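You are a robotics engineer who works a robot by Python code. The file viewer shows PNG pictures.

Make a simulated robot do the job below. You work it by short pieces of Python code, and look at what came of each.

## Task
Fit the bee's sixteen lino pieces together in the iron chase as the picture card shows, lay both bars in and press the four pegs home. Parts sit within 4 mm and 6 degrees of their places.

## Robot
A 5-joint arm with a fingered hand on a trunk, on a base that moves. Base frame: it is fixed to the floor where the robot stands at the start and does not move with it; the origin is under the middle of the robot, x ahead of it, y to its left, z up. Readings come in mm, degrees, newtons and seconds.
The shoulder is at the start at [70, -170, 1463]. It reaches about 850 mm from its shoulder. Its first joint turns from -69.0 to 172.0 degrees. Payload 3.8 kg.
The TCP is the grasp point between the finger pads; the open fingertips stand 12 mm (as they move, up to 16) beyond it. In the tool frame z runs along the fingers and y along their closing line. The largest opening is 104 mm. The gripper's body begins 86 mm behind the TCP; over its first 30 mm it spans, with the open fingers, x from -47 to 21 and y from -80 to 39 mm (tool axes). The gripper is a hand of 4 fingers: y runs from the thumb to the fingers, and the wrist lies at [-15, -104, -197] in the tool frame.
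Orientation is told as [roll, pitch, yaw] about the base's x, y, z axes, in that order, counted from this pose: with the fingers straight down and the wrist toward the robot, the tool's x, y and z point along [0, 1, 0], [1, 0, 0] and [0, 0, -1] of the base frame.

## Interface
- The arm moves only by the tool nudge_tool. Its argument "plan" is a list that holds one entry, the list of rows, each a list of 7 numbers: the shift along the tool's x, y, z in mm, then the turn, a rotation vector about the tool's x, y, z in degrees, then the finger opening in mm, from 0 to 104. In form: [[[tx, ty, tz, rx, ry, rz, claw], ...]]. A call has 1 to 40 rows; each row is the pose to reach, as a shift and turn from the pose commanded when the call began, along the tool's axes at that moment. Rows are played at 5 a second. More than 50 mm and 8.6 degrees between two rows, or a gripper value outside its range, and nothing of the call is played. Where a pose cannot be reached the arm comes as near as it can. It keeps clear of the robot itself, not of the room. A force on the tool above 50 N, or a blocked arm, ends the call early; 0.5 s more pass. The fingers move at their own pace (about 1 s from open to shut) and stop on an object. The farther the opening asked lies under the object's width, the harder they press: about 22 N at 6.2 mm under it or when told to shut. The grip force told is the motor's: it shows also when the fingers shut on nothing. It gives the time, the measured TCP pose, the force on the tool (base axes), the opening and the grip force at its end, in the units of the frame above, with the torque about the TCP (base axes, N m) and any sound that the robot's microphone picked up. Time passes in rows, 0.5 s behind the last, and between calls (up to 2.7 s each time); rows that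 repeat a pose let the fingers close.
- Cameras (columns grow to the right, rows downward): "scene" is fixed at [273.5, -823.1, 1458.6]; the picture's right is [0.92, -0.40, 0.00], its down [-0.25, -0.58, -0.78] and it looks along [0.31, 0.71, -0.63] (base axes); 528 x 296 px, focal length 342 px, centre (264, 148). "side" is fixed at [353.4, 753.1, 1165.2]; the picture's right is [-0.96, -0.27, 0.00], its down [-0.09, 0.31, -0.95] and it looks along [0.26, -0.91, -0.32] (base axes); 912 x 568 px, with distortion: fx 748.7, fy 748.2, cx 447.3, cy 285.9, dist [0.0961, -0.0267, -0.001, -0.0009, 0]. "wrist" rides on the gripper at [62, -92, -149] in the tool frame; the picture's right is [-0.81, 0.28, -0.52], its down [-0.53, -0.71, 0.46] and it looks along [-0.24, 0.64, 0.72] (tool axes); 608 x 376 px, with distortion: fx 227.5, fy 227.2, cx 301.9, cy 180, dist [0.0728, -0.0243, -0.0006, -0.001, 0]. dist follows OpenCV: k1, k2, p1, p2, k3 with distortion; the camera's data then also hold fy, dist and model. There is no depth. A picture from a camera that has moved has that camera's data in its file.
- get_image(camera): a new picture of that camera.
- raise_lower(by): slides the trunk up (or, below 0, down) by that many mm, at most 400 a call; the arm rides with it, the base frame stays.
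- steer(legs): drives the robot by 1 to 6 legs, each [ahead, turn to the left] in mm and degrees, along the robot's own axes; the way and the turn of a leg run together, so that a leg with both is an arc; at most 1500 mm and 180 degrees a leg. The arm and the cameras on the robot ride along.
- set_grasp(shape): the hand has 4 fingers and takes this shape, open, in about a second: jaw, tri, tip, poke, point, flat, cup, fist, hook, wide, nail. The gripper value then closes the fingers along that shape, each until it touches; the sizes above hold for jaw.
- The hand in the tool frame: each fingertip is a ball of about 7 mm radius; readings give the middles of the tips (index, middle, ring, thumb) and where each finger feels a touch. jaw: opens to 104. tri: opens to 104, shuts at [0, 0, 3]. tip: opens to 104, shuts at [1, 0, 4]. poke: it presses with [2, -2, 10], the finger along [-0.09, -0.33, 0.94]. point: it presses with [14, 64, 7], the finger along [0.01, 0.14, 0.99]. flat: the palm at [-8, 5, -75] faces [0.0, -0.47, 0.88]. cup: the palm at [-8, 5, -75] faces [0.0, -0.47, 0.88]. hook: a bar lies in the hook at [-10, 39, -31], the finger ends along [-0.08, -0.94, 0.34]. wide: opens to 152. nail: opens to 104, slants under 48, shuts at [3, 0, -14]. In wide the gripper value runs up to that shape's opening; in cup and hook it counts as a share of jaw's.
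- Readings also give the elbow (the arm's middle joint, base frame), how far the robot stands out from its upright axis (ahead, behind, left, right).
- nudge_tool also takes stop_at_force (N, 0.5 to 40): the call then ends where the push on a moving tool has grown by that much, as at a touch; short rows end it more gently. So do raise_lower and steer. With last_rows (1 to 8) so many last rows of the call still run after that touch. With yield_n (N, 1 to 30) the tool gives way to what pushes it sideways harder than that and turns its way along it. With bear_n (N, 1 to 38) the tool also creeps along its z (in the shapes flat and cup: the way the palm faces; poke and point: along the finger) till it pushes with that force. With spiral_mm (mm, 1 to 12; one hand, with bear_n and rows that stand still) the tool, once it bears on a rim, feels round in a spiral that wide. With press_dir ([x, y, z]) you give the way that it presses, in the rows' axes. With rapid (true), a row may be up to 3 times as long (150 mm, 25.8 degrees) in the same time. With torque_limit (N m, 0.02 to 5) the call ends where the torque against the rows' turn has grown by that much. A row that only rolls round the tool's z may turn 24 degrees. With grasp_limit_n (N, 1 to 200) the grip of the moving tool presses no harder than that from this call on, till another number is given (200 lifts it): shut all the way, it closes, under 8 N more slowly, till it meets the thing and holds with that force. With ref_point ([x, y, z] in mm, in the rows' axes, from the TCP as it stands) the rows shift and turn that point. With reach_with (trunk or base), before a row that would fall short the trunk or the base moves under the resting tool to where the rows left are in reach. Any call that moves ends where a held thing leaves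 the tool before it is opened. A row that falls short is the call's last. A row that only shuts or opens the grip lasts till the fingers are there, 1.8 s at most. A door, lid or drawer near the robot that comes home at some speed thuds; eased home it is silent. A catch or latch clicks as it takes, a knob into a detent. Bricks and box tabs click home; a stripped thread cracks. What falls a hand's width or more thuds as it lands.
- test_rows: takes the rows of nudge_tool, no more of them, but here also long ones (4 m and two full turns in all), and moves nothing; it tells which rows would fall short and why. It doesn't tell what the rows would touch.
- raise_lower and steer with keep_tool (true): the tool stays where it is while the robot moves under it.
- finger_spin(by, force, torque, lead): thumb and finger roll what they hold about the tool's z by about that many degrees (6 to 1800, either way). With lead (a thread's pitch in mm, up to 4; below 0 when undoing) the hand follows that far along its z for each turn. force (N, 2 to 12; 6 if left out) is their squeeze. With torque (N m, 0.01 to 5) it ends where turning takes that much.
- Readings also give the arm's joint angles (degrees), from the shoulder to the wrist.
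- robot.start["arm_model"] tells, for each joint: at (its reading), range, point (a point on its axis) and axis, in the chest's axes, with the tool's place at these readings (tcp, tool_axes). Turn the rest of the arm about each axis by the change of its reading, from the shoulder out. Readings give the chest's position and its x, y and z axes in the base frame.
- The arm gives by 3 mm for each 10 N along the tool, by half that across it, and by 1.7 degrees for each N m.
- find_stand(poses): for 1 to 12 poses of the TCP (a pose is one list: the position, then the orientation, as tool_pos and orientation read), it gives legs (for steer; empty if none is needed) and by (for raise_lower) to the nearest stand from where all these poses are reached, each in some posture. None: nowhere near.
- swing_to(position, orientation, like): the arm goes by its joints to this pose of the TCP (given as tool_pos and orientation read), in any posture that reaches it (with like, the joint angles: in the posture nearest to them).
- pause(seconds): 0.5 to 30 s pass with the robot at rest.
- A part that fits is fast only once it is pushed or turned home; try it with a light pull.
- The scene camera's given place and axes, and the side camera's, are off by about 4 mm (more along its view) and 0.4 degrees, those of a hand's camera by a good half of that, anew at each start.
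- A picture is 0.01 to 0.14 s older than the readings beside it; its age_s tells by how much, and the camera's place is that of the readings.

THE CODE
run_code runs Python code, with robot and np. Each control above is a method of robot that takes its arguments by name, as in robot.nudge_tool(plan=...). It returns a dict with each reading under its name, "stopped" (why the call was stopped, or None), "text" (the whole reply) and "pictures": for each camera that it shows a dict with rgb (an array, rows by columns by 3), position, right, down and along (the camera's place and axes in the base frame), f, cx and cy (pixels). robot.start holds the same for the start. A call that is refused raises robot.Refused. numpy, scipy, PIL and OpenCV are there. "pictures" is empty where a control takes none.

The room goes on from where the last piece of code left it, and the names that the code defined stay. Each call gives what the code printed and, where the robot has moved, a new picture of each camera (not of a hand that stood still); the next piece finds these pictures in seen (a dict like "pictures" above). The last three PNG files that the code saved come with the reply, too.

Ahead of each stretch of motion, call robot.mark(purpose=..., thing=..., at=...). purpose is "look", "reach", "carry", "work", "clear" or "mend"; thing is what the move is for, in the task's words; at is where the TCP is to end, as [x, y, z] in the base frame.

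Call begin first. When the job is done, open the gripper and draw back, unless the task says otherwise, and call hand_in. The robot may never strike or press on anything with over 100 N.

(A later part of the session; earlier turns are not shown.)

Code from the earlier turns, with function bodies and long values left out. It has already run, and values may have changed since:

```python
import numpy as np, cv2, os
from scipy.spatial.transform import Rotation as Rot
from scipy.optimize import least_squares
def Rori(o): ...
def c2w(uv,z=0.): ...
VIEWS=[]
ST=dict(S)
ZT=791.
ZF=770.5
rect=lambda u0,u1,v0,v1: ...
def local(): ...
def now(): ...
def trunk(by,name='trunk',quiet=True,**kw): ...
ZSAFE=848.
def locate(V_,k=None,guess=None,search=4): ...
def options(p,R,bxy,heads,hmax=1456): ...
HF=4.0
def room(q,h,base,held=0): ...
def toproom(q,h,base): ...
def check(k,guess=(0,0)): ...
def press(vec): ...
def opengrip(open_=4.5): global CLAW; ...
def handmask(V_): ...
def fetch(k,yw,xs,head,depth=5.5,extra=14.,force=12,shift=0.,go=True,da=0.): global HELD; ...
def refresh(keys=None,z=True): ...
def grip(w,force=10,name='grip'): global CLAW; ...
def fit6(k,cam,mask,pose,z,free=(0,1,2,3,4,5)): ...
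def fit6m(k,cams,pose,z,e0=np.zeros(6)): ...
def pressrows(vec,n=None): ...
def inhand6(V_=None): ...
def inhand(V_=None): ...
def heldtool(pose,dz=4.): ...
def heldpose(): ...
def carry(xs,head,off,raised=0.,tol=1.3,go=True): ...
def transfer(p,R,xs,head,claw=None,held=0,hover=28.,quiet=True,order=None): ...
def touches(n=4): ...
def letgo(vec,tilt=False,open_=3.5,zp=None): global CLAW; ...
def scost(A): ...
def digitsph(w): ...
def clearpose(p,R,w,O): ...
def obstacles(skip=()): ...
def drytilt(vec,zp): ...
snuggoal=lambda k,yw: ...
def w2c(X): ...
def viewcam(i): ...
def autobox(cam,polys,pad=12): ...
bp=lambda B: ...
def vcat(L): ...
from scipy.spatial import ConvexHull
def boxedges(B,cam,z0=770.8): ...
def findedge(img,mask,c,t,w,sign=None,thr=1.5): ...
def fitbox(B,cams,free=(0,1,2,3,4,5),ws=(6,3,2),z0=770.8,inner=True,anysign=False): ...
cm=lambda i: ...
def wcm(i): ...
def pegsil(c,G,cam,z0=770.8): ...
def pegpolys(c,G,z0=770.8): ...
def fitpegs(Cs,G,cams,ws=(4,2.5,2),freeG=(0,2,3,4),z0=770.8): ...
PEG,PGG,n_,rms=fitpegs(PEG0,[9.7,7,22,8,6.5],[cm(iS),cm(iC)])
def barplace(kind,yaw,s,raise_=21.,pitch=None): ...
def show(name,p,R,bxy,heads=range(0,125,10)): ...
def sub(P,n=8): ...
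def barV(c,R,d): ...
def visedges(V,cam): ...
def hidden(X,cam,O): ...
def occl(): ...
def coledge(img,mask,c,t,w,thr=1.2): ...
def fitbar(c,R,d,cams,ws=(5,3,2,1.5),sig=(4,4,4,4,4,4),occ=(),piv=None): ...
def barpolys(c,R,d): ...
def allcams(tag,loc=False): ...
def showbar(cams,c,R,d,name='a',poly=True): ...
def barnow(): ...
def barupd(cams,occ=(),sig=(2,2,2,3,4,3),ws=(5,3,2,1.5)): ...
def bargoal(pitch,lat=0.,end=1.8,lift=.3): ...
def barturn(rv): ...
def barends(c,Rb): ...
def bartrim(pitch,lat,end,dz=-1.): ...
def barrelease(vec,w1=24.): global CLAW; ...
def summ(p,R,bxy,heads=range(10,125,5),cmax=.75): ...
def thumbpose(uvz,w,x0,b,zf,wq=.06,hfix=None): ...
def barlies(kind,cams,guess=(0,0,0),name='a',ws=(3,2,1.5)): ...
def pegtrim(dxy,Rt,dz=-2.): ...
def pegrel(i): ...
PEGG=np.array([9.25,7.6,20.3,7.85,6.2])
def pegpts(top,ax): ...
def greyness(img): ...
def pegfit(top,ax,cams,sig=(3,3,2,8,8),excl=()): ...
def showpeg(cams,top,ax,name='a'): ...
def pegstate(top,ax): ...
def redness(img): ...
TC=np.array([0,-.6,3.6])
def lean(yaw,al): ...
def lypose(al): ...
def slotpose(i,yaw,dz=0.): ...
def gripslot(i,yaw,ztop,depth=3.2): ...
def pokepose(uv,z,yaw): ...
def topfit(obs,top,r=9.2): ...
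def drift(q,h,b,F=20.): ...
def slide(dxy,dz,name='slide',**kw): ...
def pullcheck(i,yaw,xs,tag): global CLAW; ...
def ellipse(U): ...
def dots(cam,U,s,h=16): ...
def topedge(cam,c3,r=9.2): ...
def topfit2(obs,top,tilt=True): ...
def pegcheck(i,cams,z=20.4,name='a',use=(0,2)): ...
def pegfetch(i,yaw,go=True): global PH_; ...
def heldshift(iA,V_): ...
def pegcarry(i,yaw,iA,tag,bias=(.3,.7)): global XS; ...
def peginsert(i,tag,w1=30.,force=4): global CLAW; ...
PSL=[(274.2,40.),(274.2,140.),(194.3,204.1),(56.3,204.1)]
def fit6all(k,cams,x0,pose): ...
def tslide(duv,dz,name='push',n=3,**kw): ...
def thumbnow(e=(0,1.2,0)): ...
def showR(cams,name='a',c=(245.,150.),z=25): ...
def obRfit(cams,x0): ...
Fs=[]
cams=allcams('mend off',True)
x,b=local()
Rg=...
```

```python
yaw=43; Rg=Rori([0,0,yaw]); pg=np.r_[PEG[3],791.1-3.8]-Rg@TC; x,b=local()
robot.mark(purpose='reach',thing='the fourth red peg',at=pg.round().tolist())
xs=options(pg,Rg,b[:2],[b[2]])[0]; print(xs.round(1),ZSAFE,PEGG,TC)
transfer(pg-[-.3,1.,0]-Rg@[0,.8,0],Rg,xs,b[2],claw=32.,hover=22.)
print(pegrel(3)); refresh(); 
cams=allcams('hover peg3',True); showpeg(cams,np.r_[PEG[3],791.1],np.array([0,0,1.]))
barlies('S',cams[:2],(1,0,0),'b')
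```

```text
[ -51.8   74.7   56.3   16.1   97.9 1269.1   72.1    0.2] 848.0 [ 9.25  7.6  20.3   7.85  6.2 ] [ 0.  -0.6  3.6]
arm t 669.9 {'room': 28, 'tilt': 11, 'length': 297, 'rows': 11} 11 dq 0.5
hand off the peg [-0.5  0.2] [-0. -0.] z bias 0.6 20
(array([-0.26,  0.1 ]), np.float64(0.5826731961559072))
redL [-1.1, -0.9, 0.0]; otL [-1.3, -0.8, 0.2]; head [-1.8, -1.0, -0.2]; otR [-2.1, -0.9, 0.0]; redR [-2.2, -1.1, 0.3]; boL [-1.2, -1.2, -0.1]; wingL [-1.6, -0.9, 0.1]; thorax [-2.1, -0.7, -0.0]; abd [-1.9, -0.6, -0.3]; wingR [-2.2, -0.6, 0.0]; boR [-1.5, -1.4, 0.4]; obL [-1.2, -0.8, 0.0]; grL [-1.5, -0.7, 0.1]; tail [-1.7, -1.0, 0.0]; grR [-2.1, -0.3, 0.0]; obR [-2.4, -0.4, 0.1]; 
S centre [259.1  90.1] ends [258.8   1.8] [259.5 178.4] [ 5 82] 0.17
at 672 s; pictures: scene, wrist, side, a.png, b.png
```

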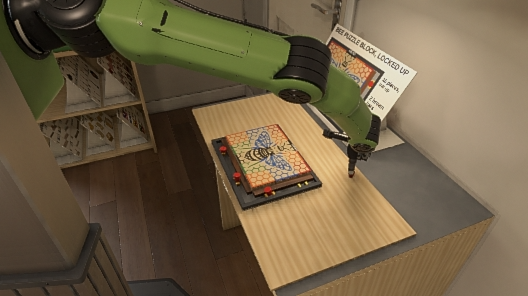

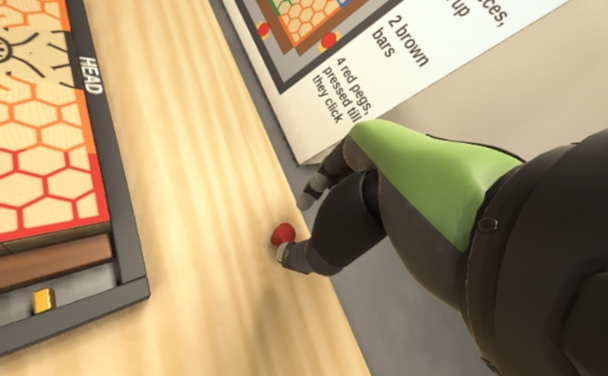

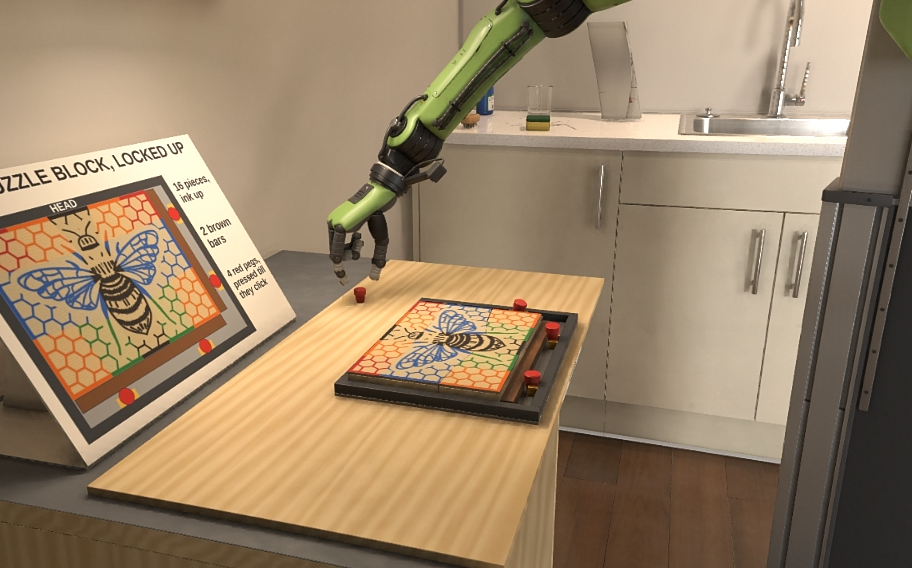

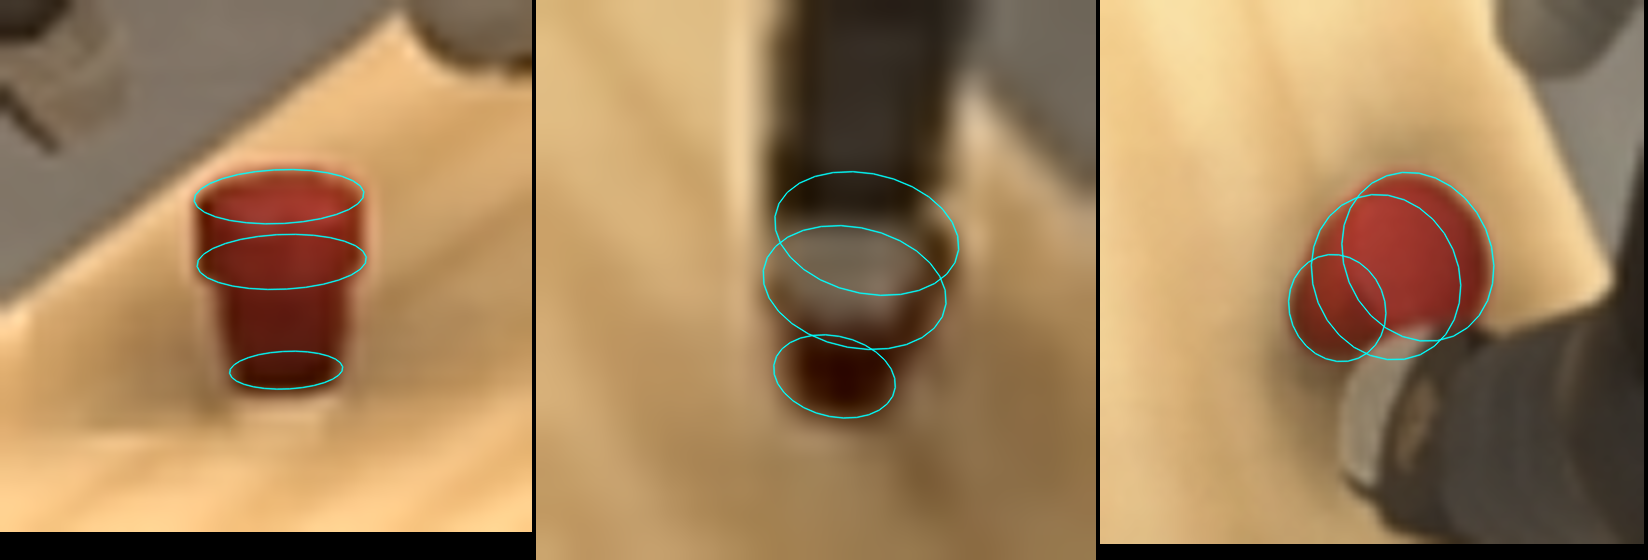

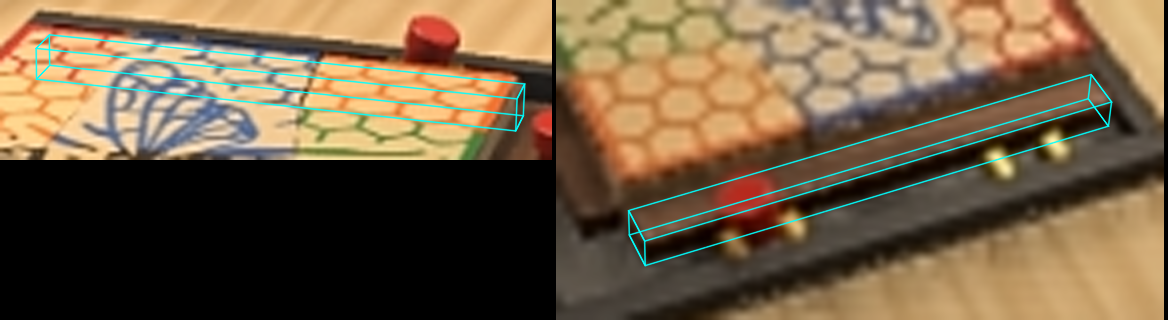

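```python
cams=pegfetch(3,43,go=False); iA=len(VIEWS)-1
```

```text
hand off the peg [-0.5  0.3] [-0.1 -0.1] z bias 0.6 20
onto t 674.0 p [ 786.3 -262.9  790.3] o [ 0.2  0.  42.9] F [-0.5, 0.9, 0.0] w 30.2 0.1 res [-0.  -0.   0.4]  
grip t 675.1 p [ 786.3 -262.9  790.4] o [ 0.2  0.  42.9] F [-0.9, -0.6, 0.5] w 14.9 6.2 res [-0.1 -0.   0.3]  
[[0.9, 7.2, 3.7], None, None, [1.2, -10.5, 3.1]] [[0.6, 12.6, 3.9], [-8.5, -3.1, -49.6], [-24.8, -6.5, -56.5], [-0.2, -18.0, 3.2]]
{'top': array([-0.06,  0.12, -0.17]), 'ax': array([ 0., -0., -1.])}
at 675 s; pictures: scene, wrist, side, a.png
```

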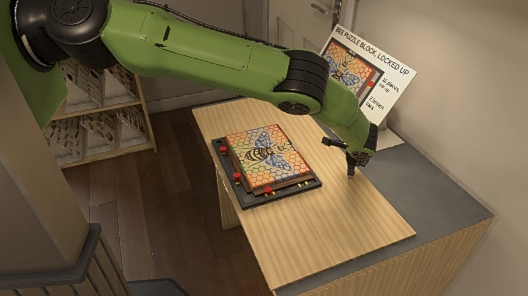

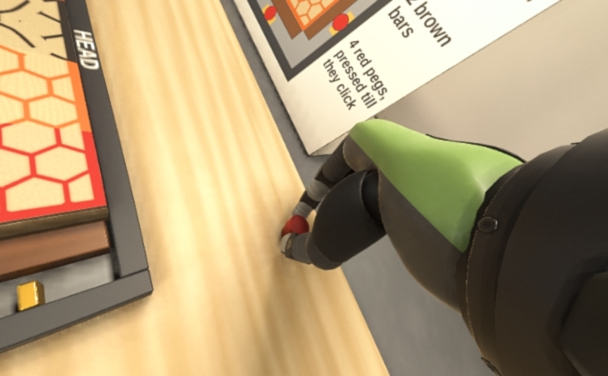

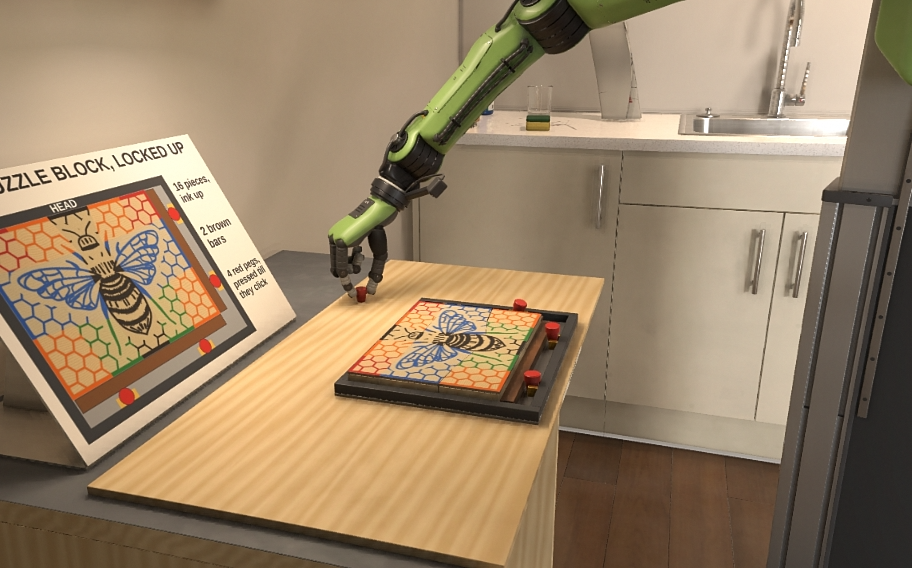

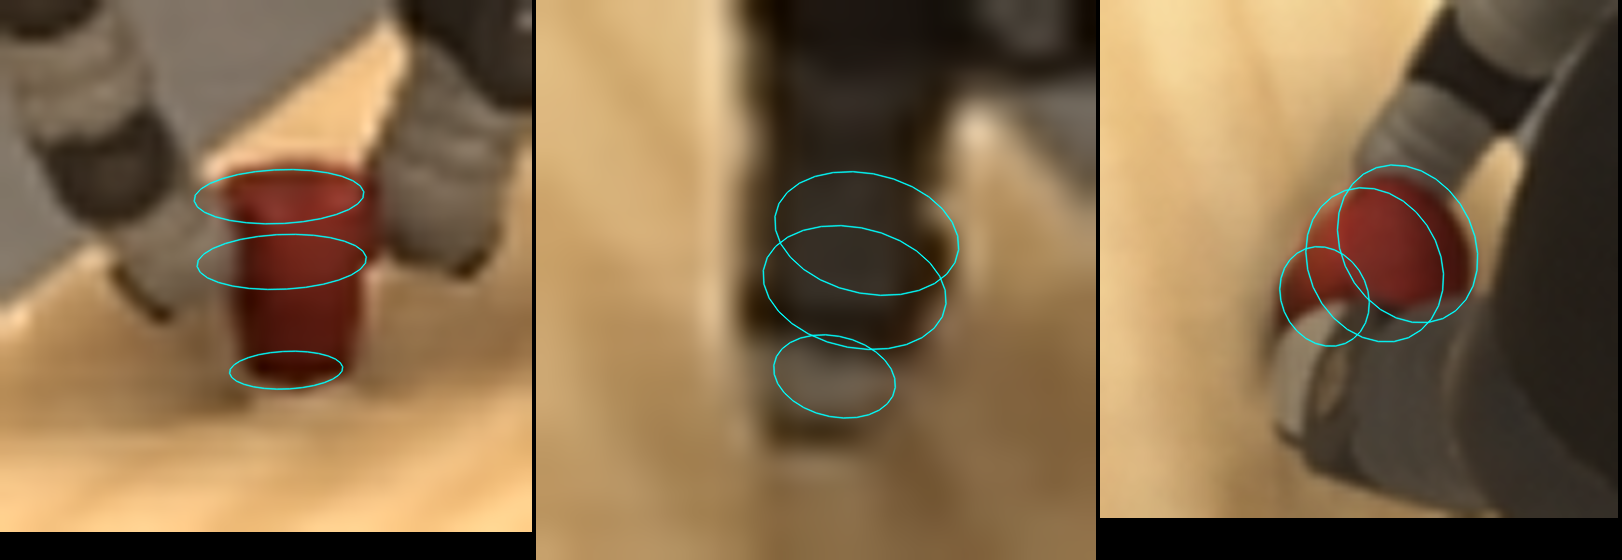

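```python
p,R=now(); e=locate(VIEWS[iA])[1]
top0=p+e[:3]+R@np.array([0,-1.6,-.2])
(tp,ax),dx,cst=pegfit(top0,np.array([0,0,1.]),[cams[0],cams[2]],sig=(2,2,1,4,4)); print(dx.round(1),R.T@(tp-p-e[:3]),R.T@ax,e.round(1))
showpeg(cams,tp,ax)
```

```text
[ -1.1  -0.3  -0.4  -0.4 -10.2] [ 0.52 -2.64  0.25] [ 0.13 -0.12 -0.98] [-0.4  1.3  0.6  0.1  0.   0.1]
at 675 s; pictures: a.png
```

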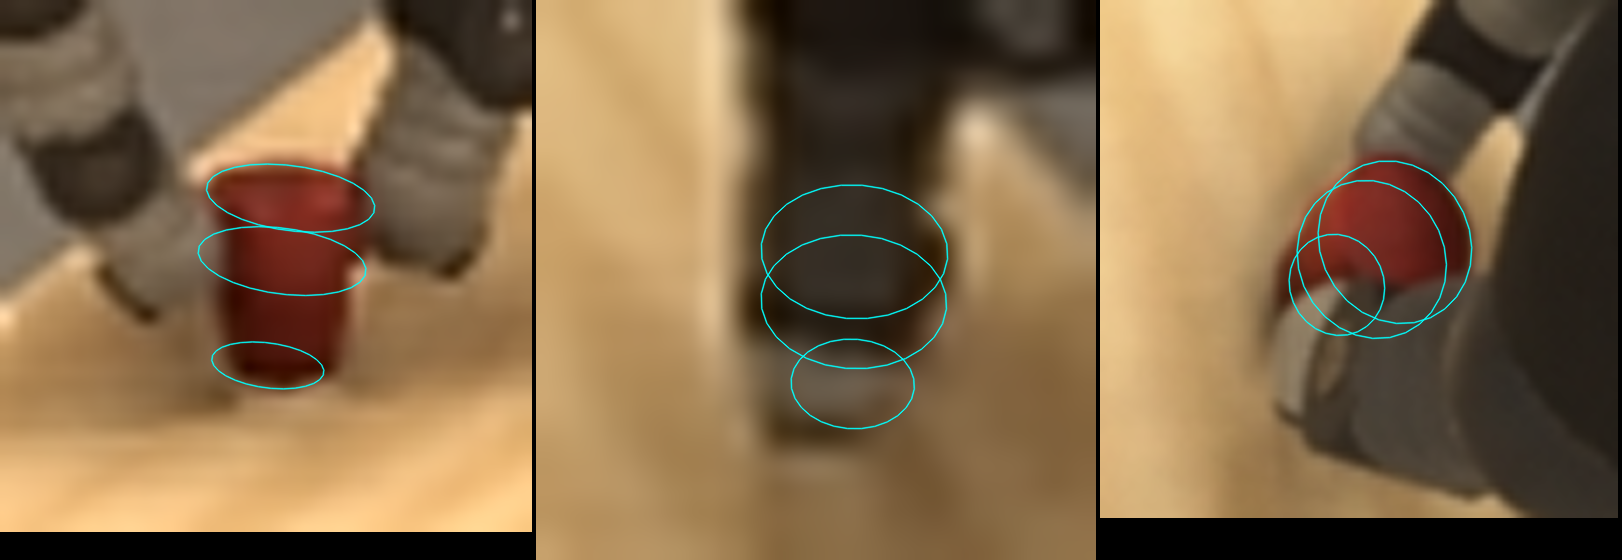

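```python
PH_=dict(top=np.array([-.2,-1.5,-.3]),ax=np.array([0,0,-1.]))
tp=p+e[:3]+R@PH_['top']; showpeg(cams,tp,R@PH_['ax'])
```

```text
at 675 s; pictures: a.png
```

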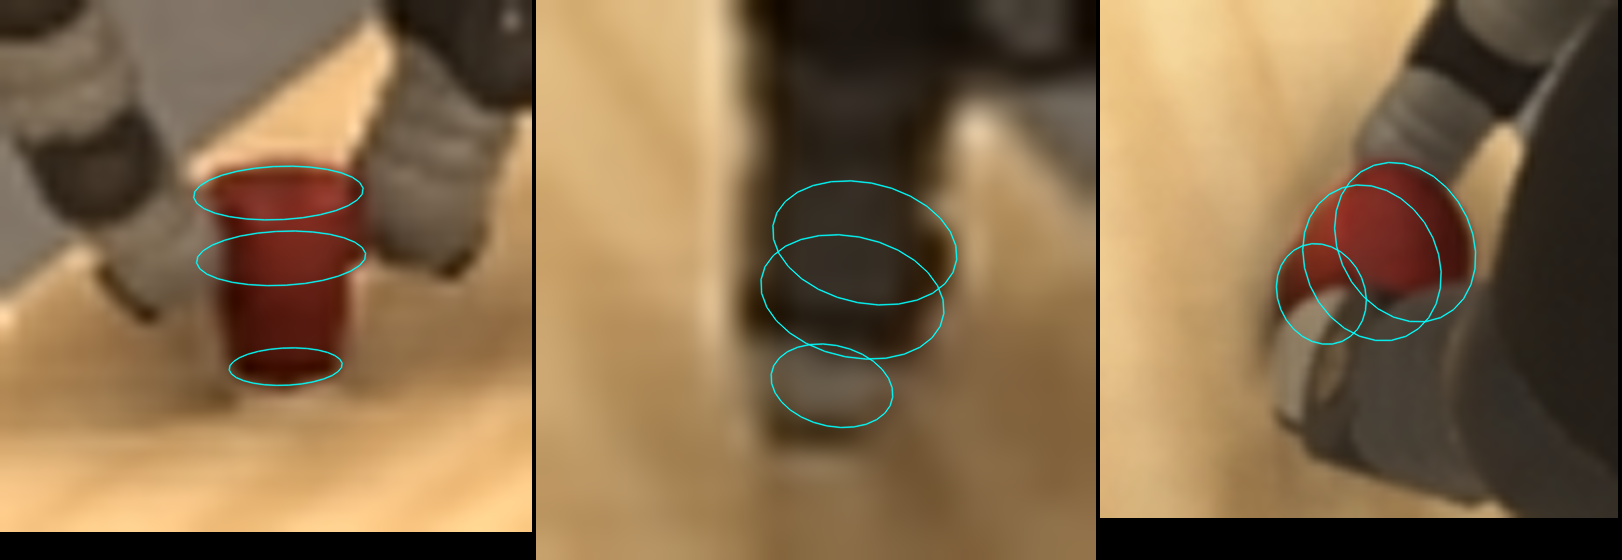

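```python
cams,top,ax=pegcarry(0,42,iA,'fourth',bias=(.3,1.2))
p,R=now(); e=locate(VIEWS[-1])[1]; F=p+e[:3]+np.array(ST['fingertips'])@R.T; print([np.r_[w2c(f),f[2]-ZF].round(1) for f in F])
```

```text
174.1935268229572 {'room': 19, 'tilt': 1, 'length': 201, 'rows': 8} [956. 939. 918. 897. 876. 855. 839. 831.]
outline moved [ 0.1 -0.6 -4.9] [[0.4, 8.6, 4.1], None, None, [0.2, -10.6, 2.7]]
arm t 679.8 {'room': 18, 'tilt': 1, 'length': 201, 'rows': 8} 8 dq 0.1
outline moved [-0.8 -0.2 -2.7] [[-0.2, 8.5, 3.8], None, None, [0.7, -10.8, 3.2]]
[-0.5  1.6  1.5  0.1  0.  -0. ] ('top', array([274.7,  40.4,  37.4]), 'foot', array([274.7,  40.4,  17.1]))
[array([264.5,  30.7,  33.1]), array([281.9,  35.7,  94.8]), array([294.7,  26.4, 101.8]), array([283.3,  51.4,  33.6])]
at 681 s; pictures: scene, wrist, side, a.png
```

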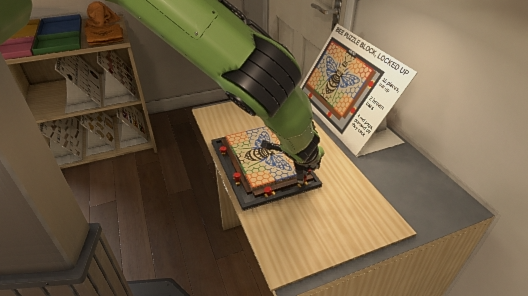

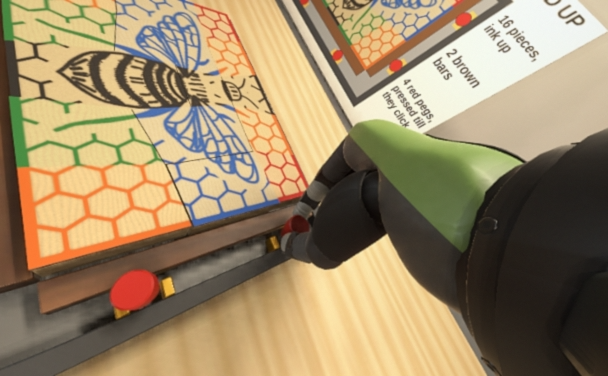

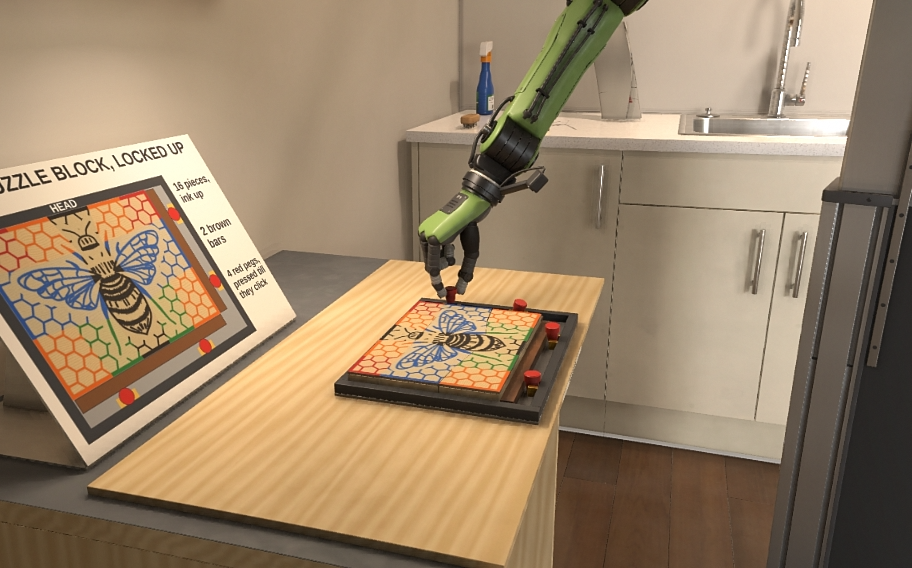

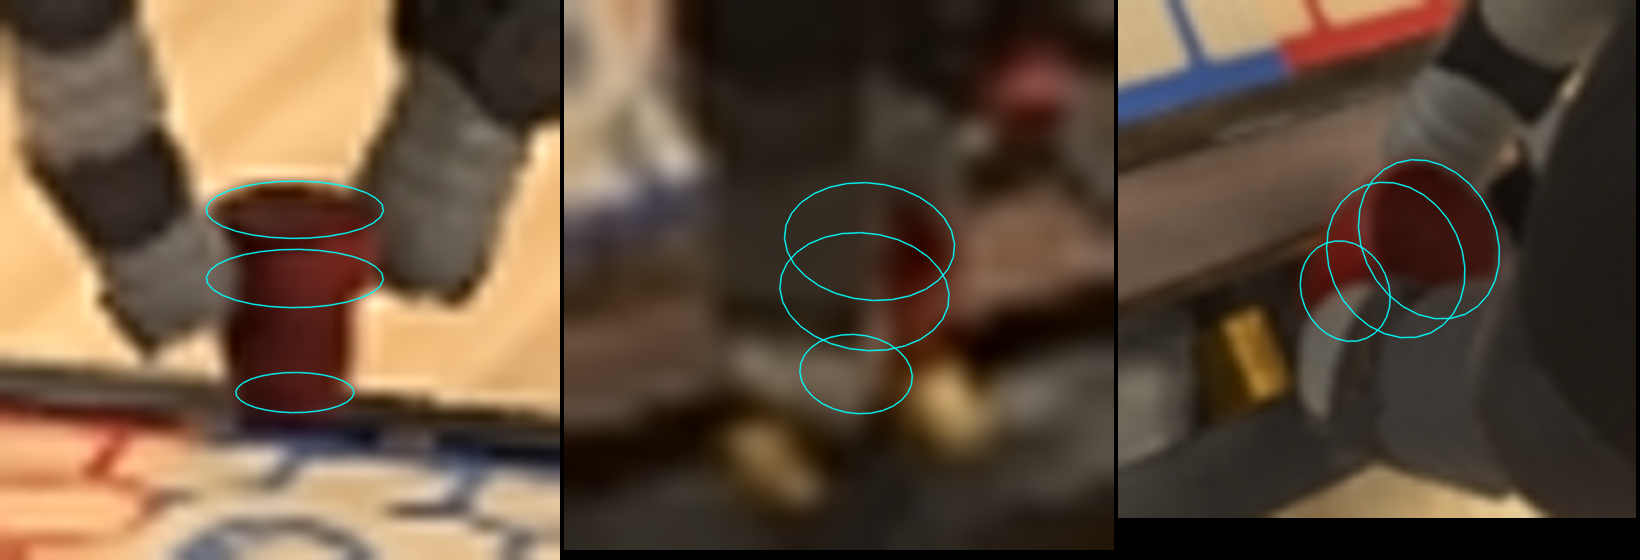

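```python
peginsert(0,'fourth',25.,5)
print(ST.get('touch'),ST['wrist_force'])
cams=allcams('slot0 released',True)
p,R=now(); e=locate(VIEWS[-1])[1]; F=p+e[:3]+np.array(ST['fingertips'])@R.T; print([np.r_[w2c(f),f[2]-ZF].round(1) for f in F])
showpeg(cams,c2w(np.array(PSL[0]),ZF+26),np.array([0,0,1.]))
```

```text
insert t 682.4 p [ 637.9 -244.9  800. ] o [-0.1  0.  41.8] F [-2.6, 0.7, -0.6] w 12.9 5.6 res [-0.7  0.  -0.9] STOP the force on the tool changed by as much as was asked; the commanded pose is now the measured one 
went down 10.4 of 17.1
release t 684.1 p [ 638.4 -244.6  799.9] o [-0.1 -0.  41.8] F [0.8, 1.0, -0.3] w 24.5 0.1 res [-0.7 -0.5 -0.6]  
None [0.8, 1.0, -0.3]
[array([259.8,  23.5,  21.9]), array([281.5,  35.4,  73.4]), array([295.8,  25.7,  82.1]), array([287. ,  53.6,  23.1])]
at 684 s; pictures: scene, wrist, side, a.png
```

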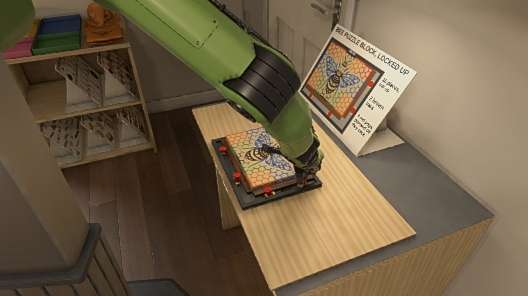

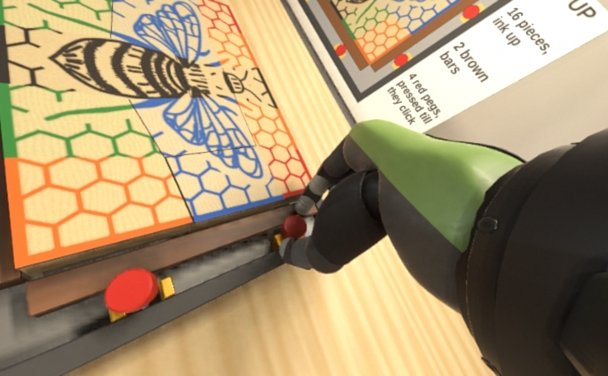

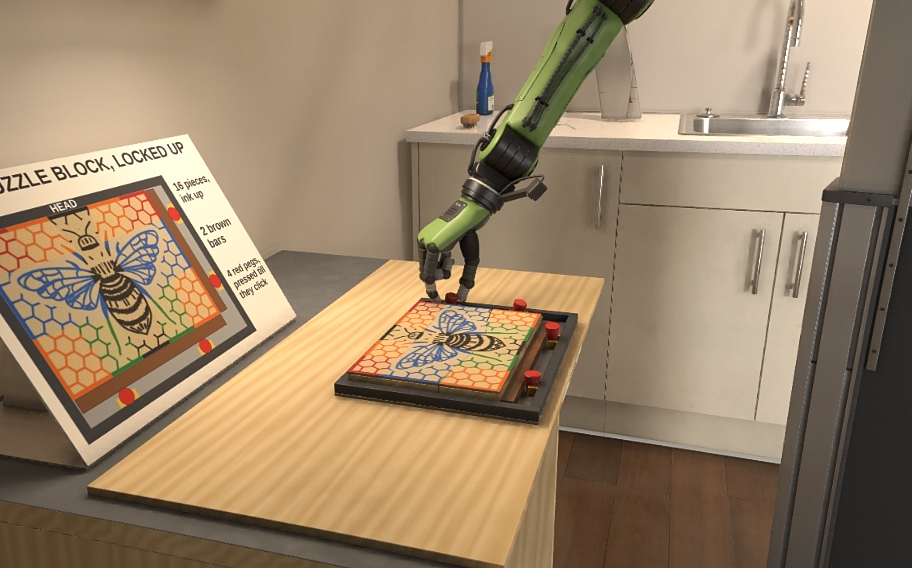

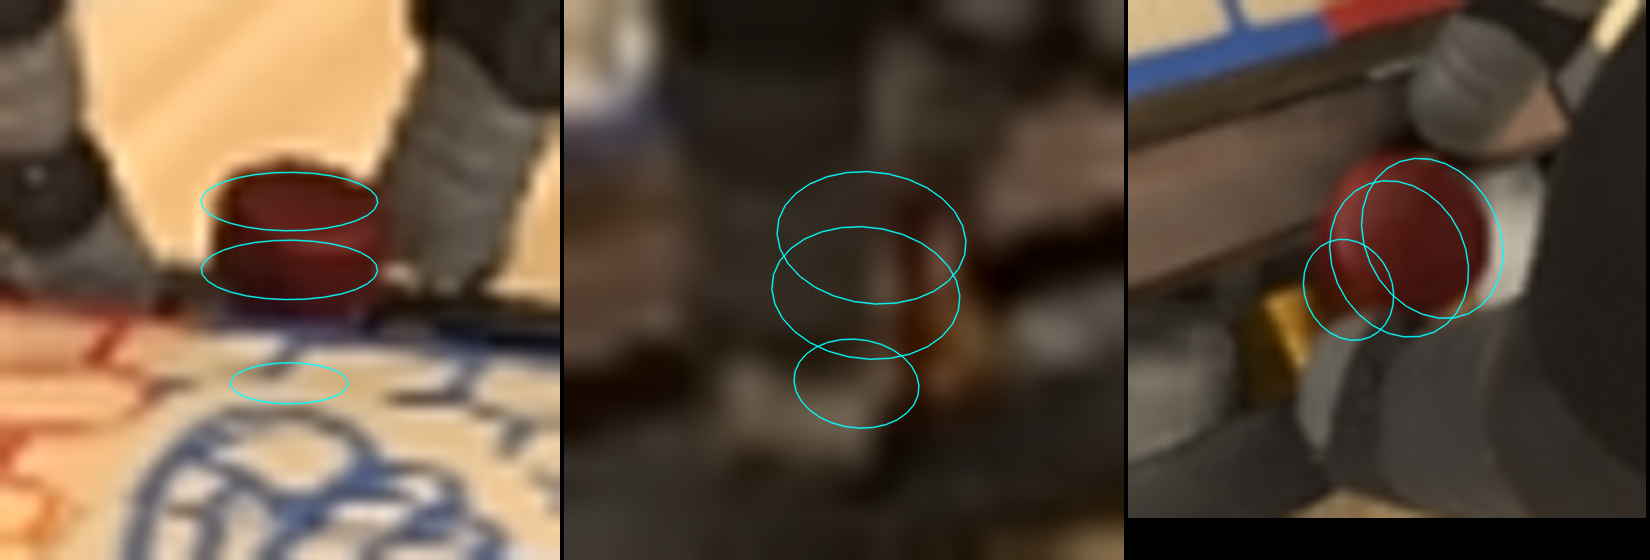

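```python
tT,aT=pegcheck(0,cams,26,'a',use=(0,2))
tT1,aT1=pegcheck(1,cams,26,'b',use=(0,2))
tT2,aT2=pegcheck(2,cams,28,None,use=(0,1))
x,b=local()
for i in (0,1,2,3):
    for yw in (45,60,75,89,100):
        pp,Rp=pokepose(PSL[i],ZF+26,yw); o=options(pp,Rp,b[:2],[b[2]],1480)
        if len(o): print(i,yw,o[0].round(1),drift(o[0][:5],o[0][5],b), 'room',round(room(o[0][:5],o[0][5],b)))
```

```text
slot 0 ('top', array([275. ,  42.4,  29.6]), 'foot', array([284.7,  49.2,  13.1])) [-28.8  20.9  -0.4   5.2]
slot 1 ('top', array([273.4, 144.8,  28.1]), 'foot', array([274.9, 140. ,   8.4])) [ -4.5 -13.7   1.1   0.1]
slot 2 ('top', array([191.7, 203.3,  28.4]), 'foot', array([194.8, 203.1,   8.3])) [-8.8 -0.5 -0.3  0. ]
0 60 [ -26.4   41.1   32.9   47.4   51.1 1430.5   71.9    0.2] [ 2.5 -1.3  2.2] room -15
0 75 [ -38.7   51.3   46.1   51.8   53.1 1365.2   71.9    0.2] [ 2.7 -1.   2.1] room -15
0 89 [ -45.9   60.3   49.7   60.8   52.6 1310.6   71.9    0.2] [ 2.9 -1.   2.3] room -15
0 100 [ -50.3   67.    50.1   68.9   51.  1271.    71.9    0.2] [ 3.  -1.   2.6] room -15
1 75 [ -41.1   40.1   54.9   44.7   41.8 1424.1   71.9    0.2] [ 2.1 -0.5  0.9] room -15
1 89 [ -50.6   50.7   64.5   48.7   42.3 1366.7   71.9    0.2] [ 2.1 -0.5  0.7] room -15
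1 100 [ -55.9   58.6   67.6   53.9   41.2 1330.7   71.9    0.2] [ 2.2 -0.5  0.8] room -15
2 75 [ -42.5   35.4   75.4   25.3   37.  1424.1   71.9    0.2] [1.1 1.1 0.7] room -15
2 89 [ -51.6   48.9   85.9   27.9   40.3 1361.8   71.9    0.2] [0.7 1.1 0.5] room -15
2 100 [ -56.1   58.3   88.5   33.2   40.9 1329.1   71.9    0.2] [1.  0.9 0.4] room -15
3 75 [ -39.7   46.2  104.6   -6.1   48.  1316.2   71.9    0.2] [0.2 2.4 3. ] room -15
3 89 [ -45.1   62.2  106.8    3.3   54.7 1273.1   71.9    0.2] [0.1 2.3 2.2] room -15
3 100 [ -47.5   71.8  105.    13.    56.5 1251.2   71.9    0.2] [0.5 2.2 1.9] room -15
at 684 s; pictures: a.png, b.png
```

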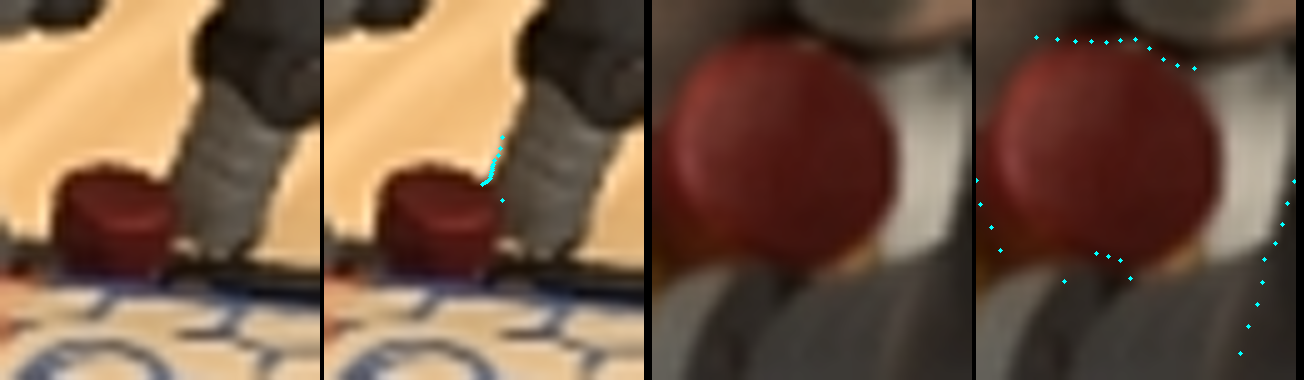

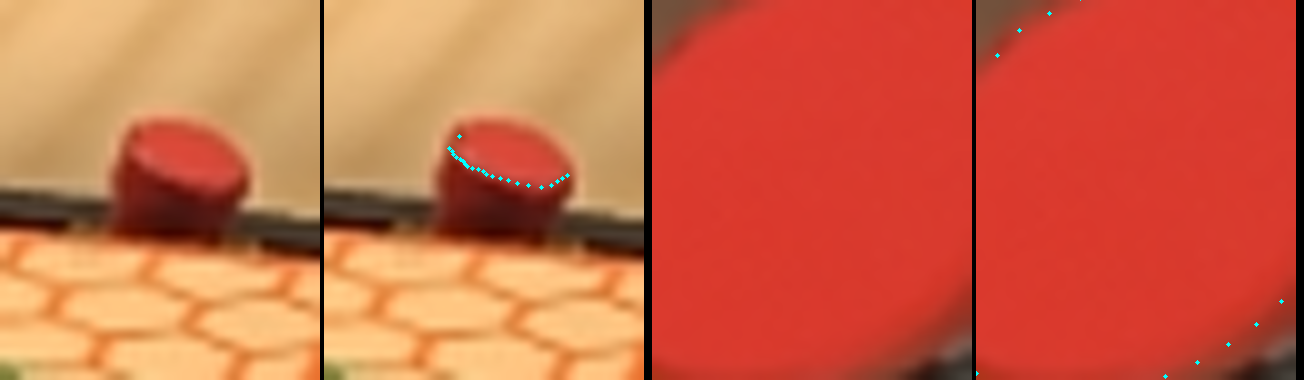

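```python
robot.mark(purpose='clear',thing='the fourth red peg',at=(now()[0]+[0,0,40]).round().tolist())
x,b=local(); print(x.round(1))
trunk(42,'up',False,stop_at_force=3)
cams=allcams('over slot0 lifted',True)
for z in (26,28): tT,aT=pegcheck(0,cams,z,'a',use=(0,2))
showpeg(cams,tT,aT,'b'); refresh(['redR','boR','obR'])
```

```text
[ -41.1   49.6   69.7   -3.2   71.9 1411.7]
up t 687.1 p [ 638.6 -244.9  842.8] o [-0.1  0.1 42. ] F [0.1, -1.1, 0.5] w 24.5 0.1 res [-0.6 -1.2 -2.3]  
slot 0 ('top', array([273.3,  42.7,  28.4]), 'foot', array([282.8,  32.4,  13.7])) [-30.2 -31.7   0.1   2.6]
slot 0 ('top', array([273.3,  38.5,  22. ]), 'foot', array([285.8,  32.7,   7.1])) [-39.1 -17.3  -0.4   4. ]
redR [-2.2, -1.1, 0.3]; boR [-1.5, -1.5, 0.4]; obR [-2.3, -0.5, 0.1];
at 687 s; pictures: scene, wrist, side, a.png, b.png
```

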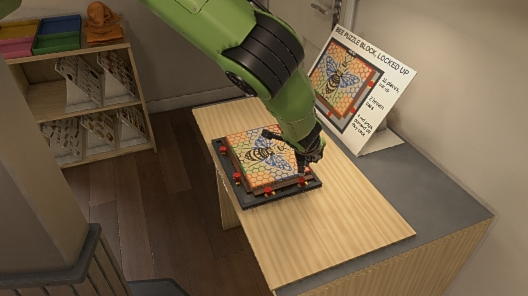

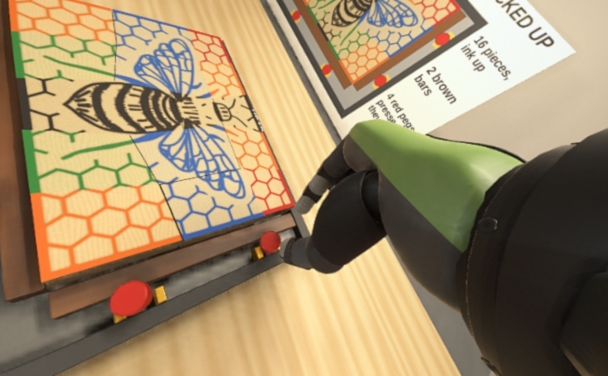

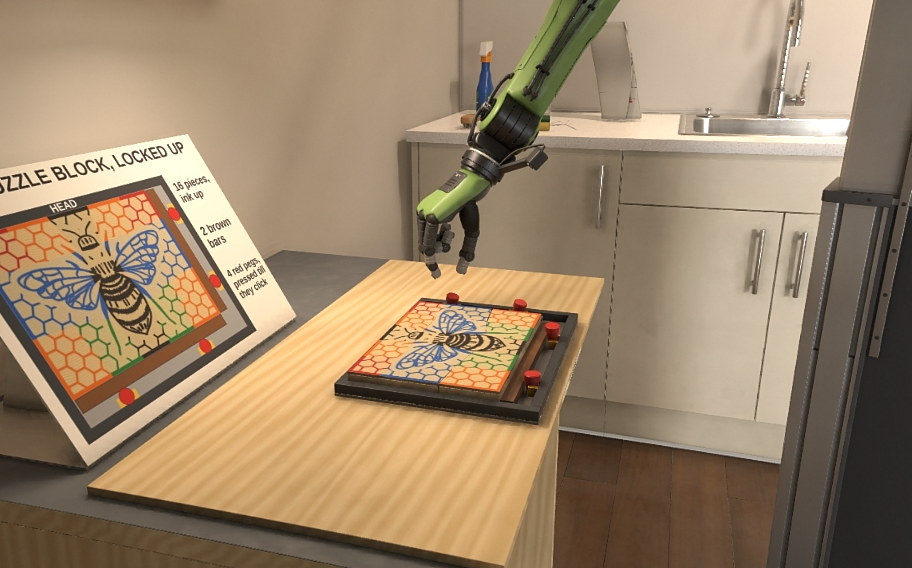

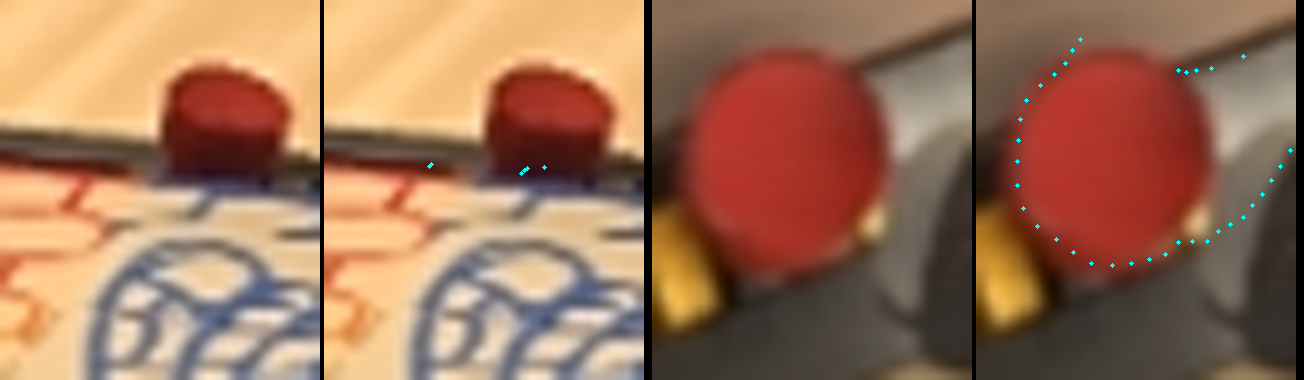

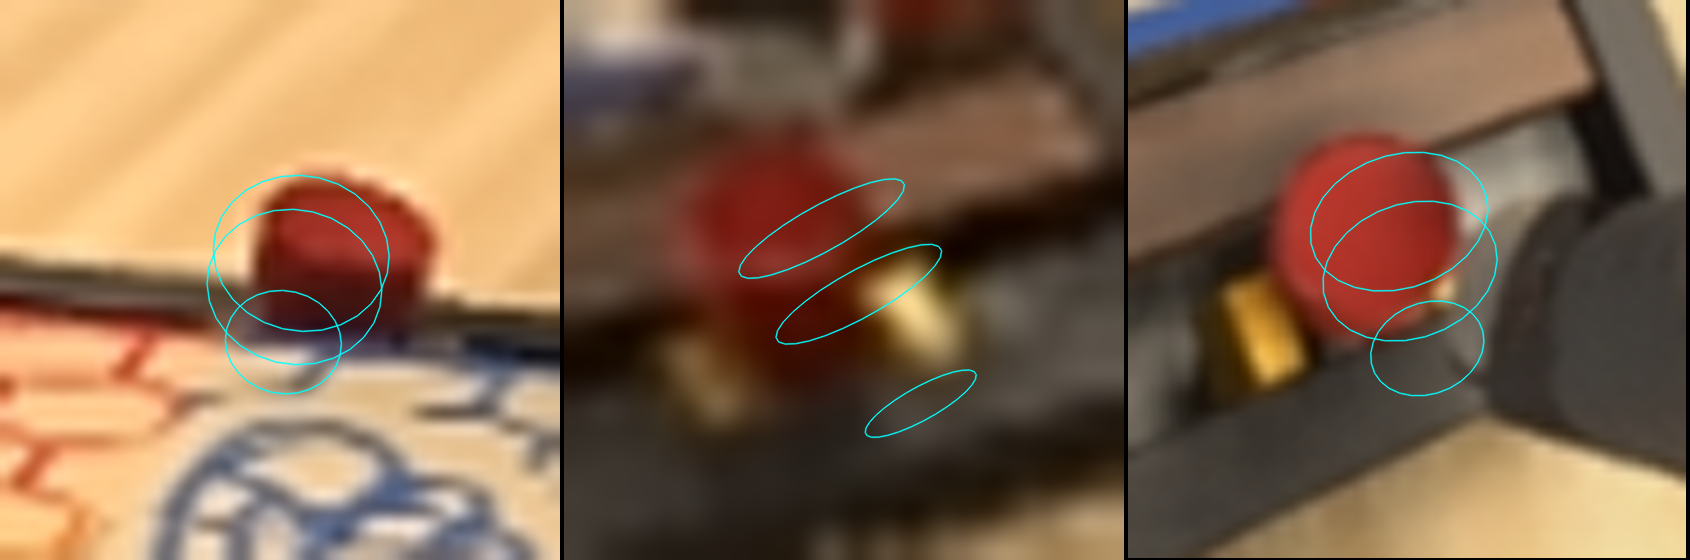

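```python
def pegfit2(i,cams,top0=None,use=(0,1,2),name=None,sigc=.8,h0=24.):
    c0=c2w(np.array(PSL[i]),ZF+8); top0=c2w(np.array(PSL[i]),ZF+h0) if top0 is None else top0; D=[]
    for j in use:
        cam,mask=cams[j]; uv=cam.proj(np.vstack(sum(pegpts(top0,np.array([0,0,1.])),[]))); s=cam.fx/((top0-cam.C)@cam.R[2]); m=6.5*s+1; H_,W_=cam.img.shape[:2]
        x0,y0=np.maximum(uv.min(0)-m,0).astype(int); x1,y1=np.minimum(uv.max(0)+m+1,[W_,H_]).astype(int)
        if x1-x0<5 or y1-y0<5: continue
        im=cam.img[y0:y1,x0:x1]; g=np.stack(np.meshgrid(np.arange(x0,x1),np.arange(y0,y1)),-1).reshape(-1,2); rd=redness(im).ravel(); wt=np.ones(len(g))
        # pixels covered by the forme do not count
        if j==0 and i<2:
            P=np.vstack([c2w(rect(0,248.5,0,180),ZT+HF+.6),c2w(rect(0,248.5,0,180),ZF)]); eq=ConvexHull(cam.proj(P)).equations; wt*=((g@eq[:,:2].T+eq[:,2]).max(1)>0)
        D.append((cam,g,rd,wt/max(s,.8)**.5,s))
    def pose(x): return top0+x[:3],Rot.from_rotvec([x[3],x[4],0],degrees=True).as_matrix()@np.array([0,0,1.])
    def res(x):
        t,a=pose(x-100); A,B=pegpts(t,a); out=[]
        for cam,g,rd,wt,s in D:
            sd=[]
            for P in(A,B):
                eq=ConvexHull(cam.proj(np.vstack(P))).equations; sd.append((g@eq[:,:2].T+eq[:,2]).max(1))
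            sg=lambda d:1/(1+np.exp(np.clip(d/.5,-30,30)))
            out+= [wt*np.maximum(sg(sd[0])-rd,0),wt*np.maximum(rd-sg(np.minimum(*sd)),0)*(np.minimum(*sd)<4*s)]
        f=t-a*(t[2]-c0[2])/a[2]
        return np.concatenate(out+[(f-c0)[:2]/sigc*.6,(x[3:]-100)/60])
    best=None
    for dx in ([0,0,0,0,0],[0,0,3,0,0],[0,0,-3,0,0]):
        r=least_squares(res,100+np.array(dx,float),diff_step=1e-3,loss='soft_l1',f_scale=.5)
        if best is None or r.cost<best.cost: best=r
    t,a=pose(best.x-100); d=w2c(t+a*10)-w2c(t)
    print('slot',i,'top',np.r_[w2c(t),t[2]-ZF].round(1),'lean u,v',np.degrees(np.arcsin(d/10)).round(1),'cost',round(best.cost,1))
    if name: showpeg([cams[j] for j in use],t,a,name)
    return t,a
pegfit2(0,cams,name='a',h0=26); pegfit2(1,cams,name='b',h0=26); pegfit2(2,cams,use=(0,1),name='c',h0=26); pegfit2(3,cams,use=(0,1),h0=21);
```

```text
slot 0 top [273.2  44.2  25.6] lean u,v [-4.2 13.4] cost 8.4
slot 1 top [273.3 141.6  26.1] lean u,v [ -4.2 -29.7] cost 30.2
slot 2 top [191.5 202.8  29.6] lean u,v [-7.9 -3.6] cost 5.8
slot 3 top [ 55.6 203.   21.6] lean u,v [-2.3 -1.6] cost 5.4
at 687 s; pictures: a.png, b.png, c.png
```

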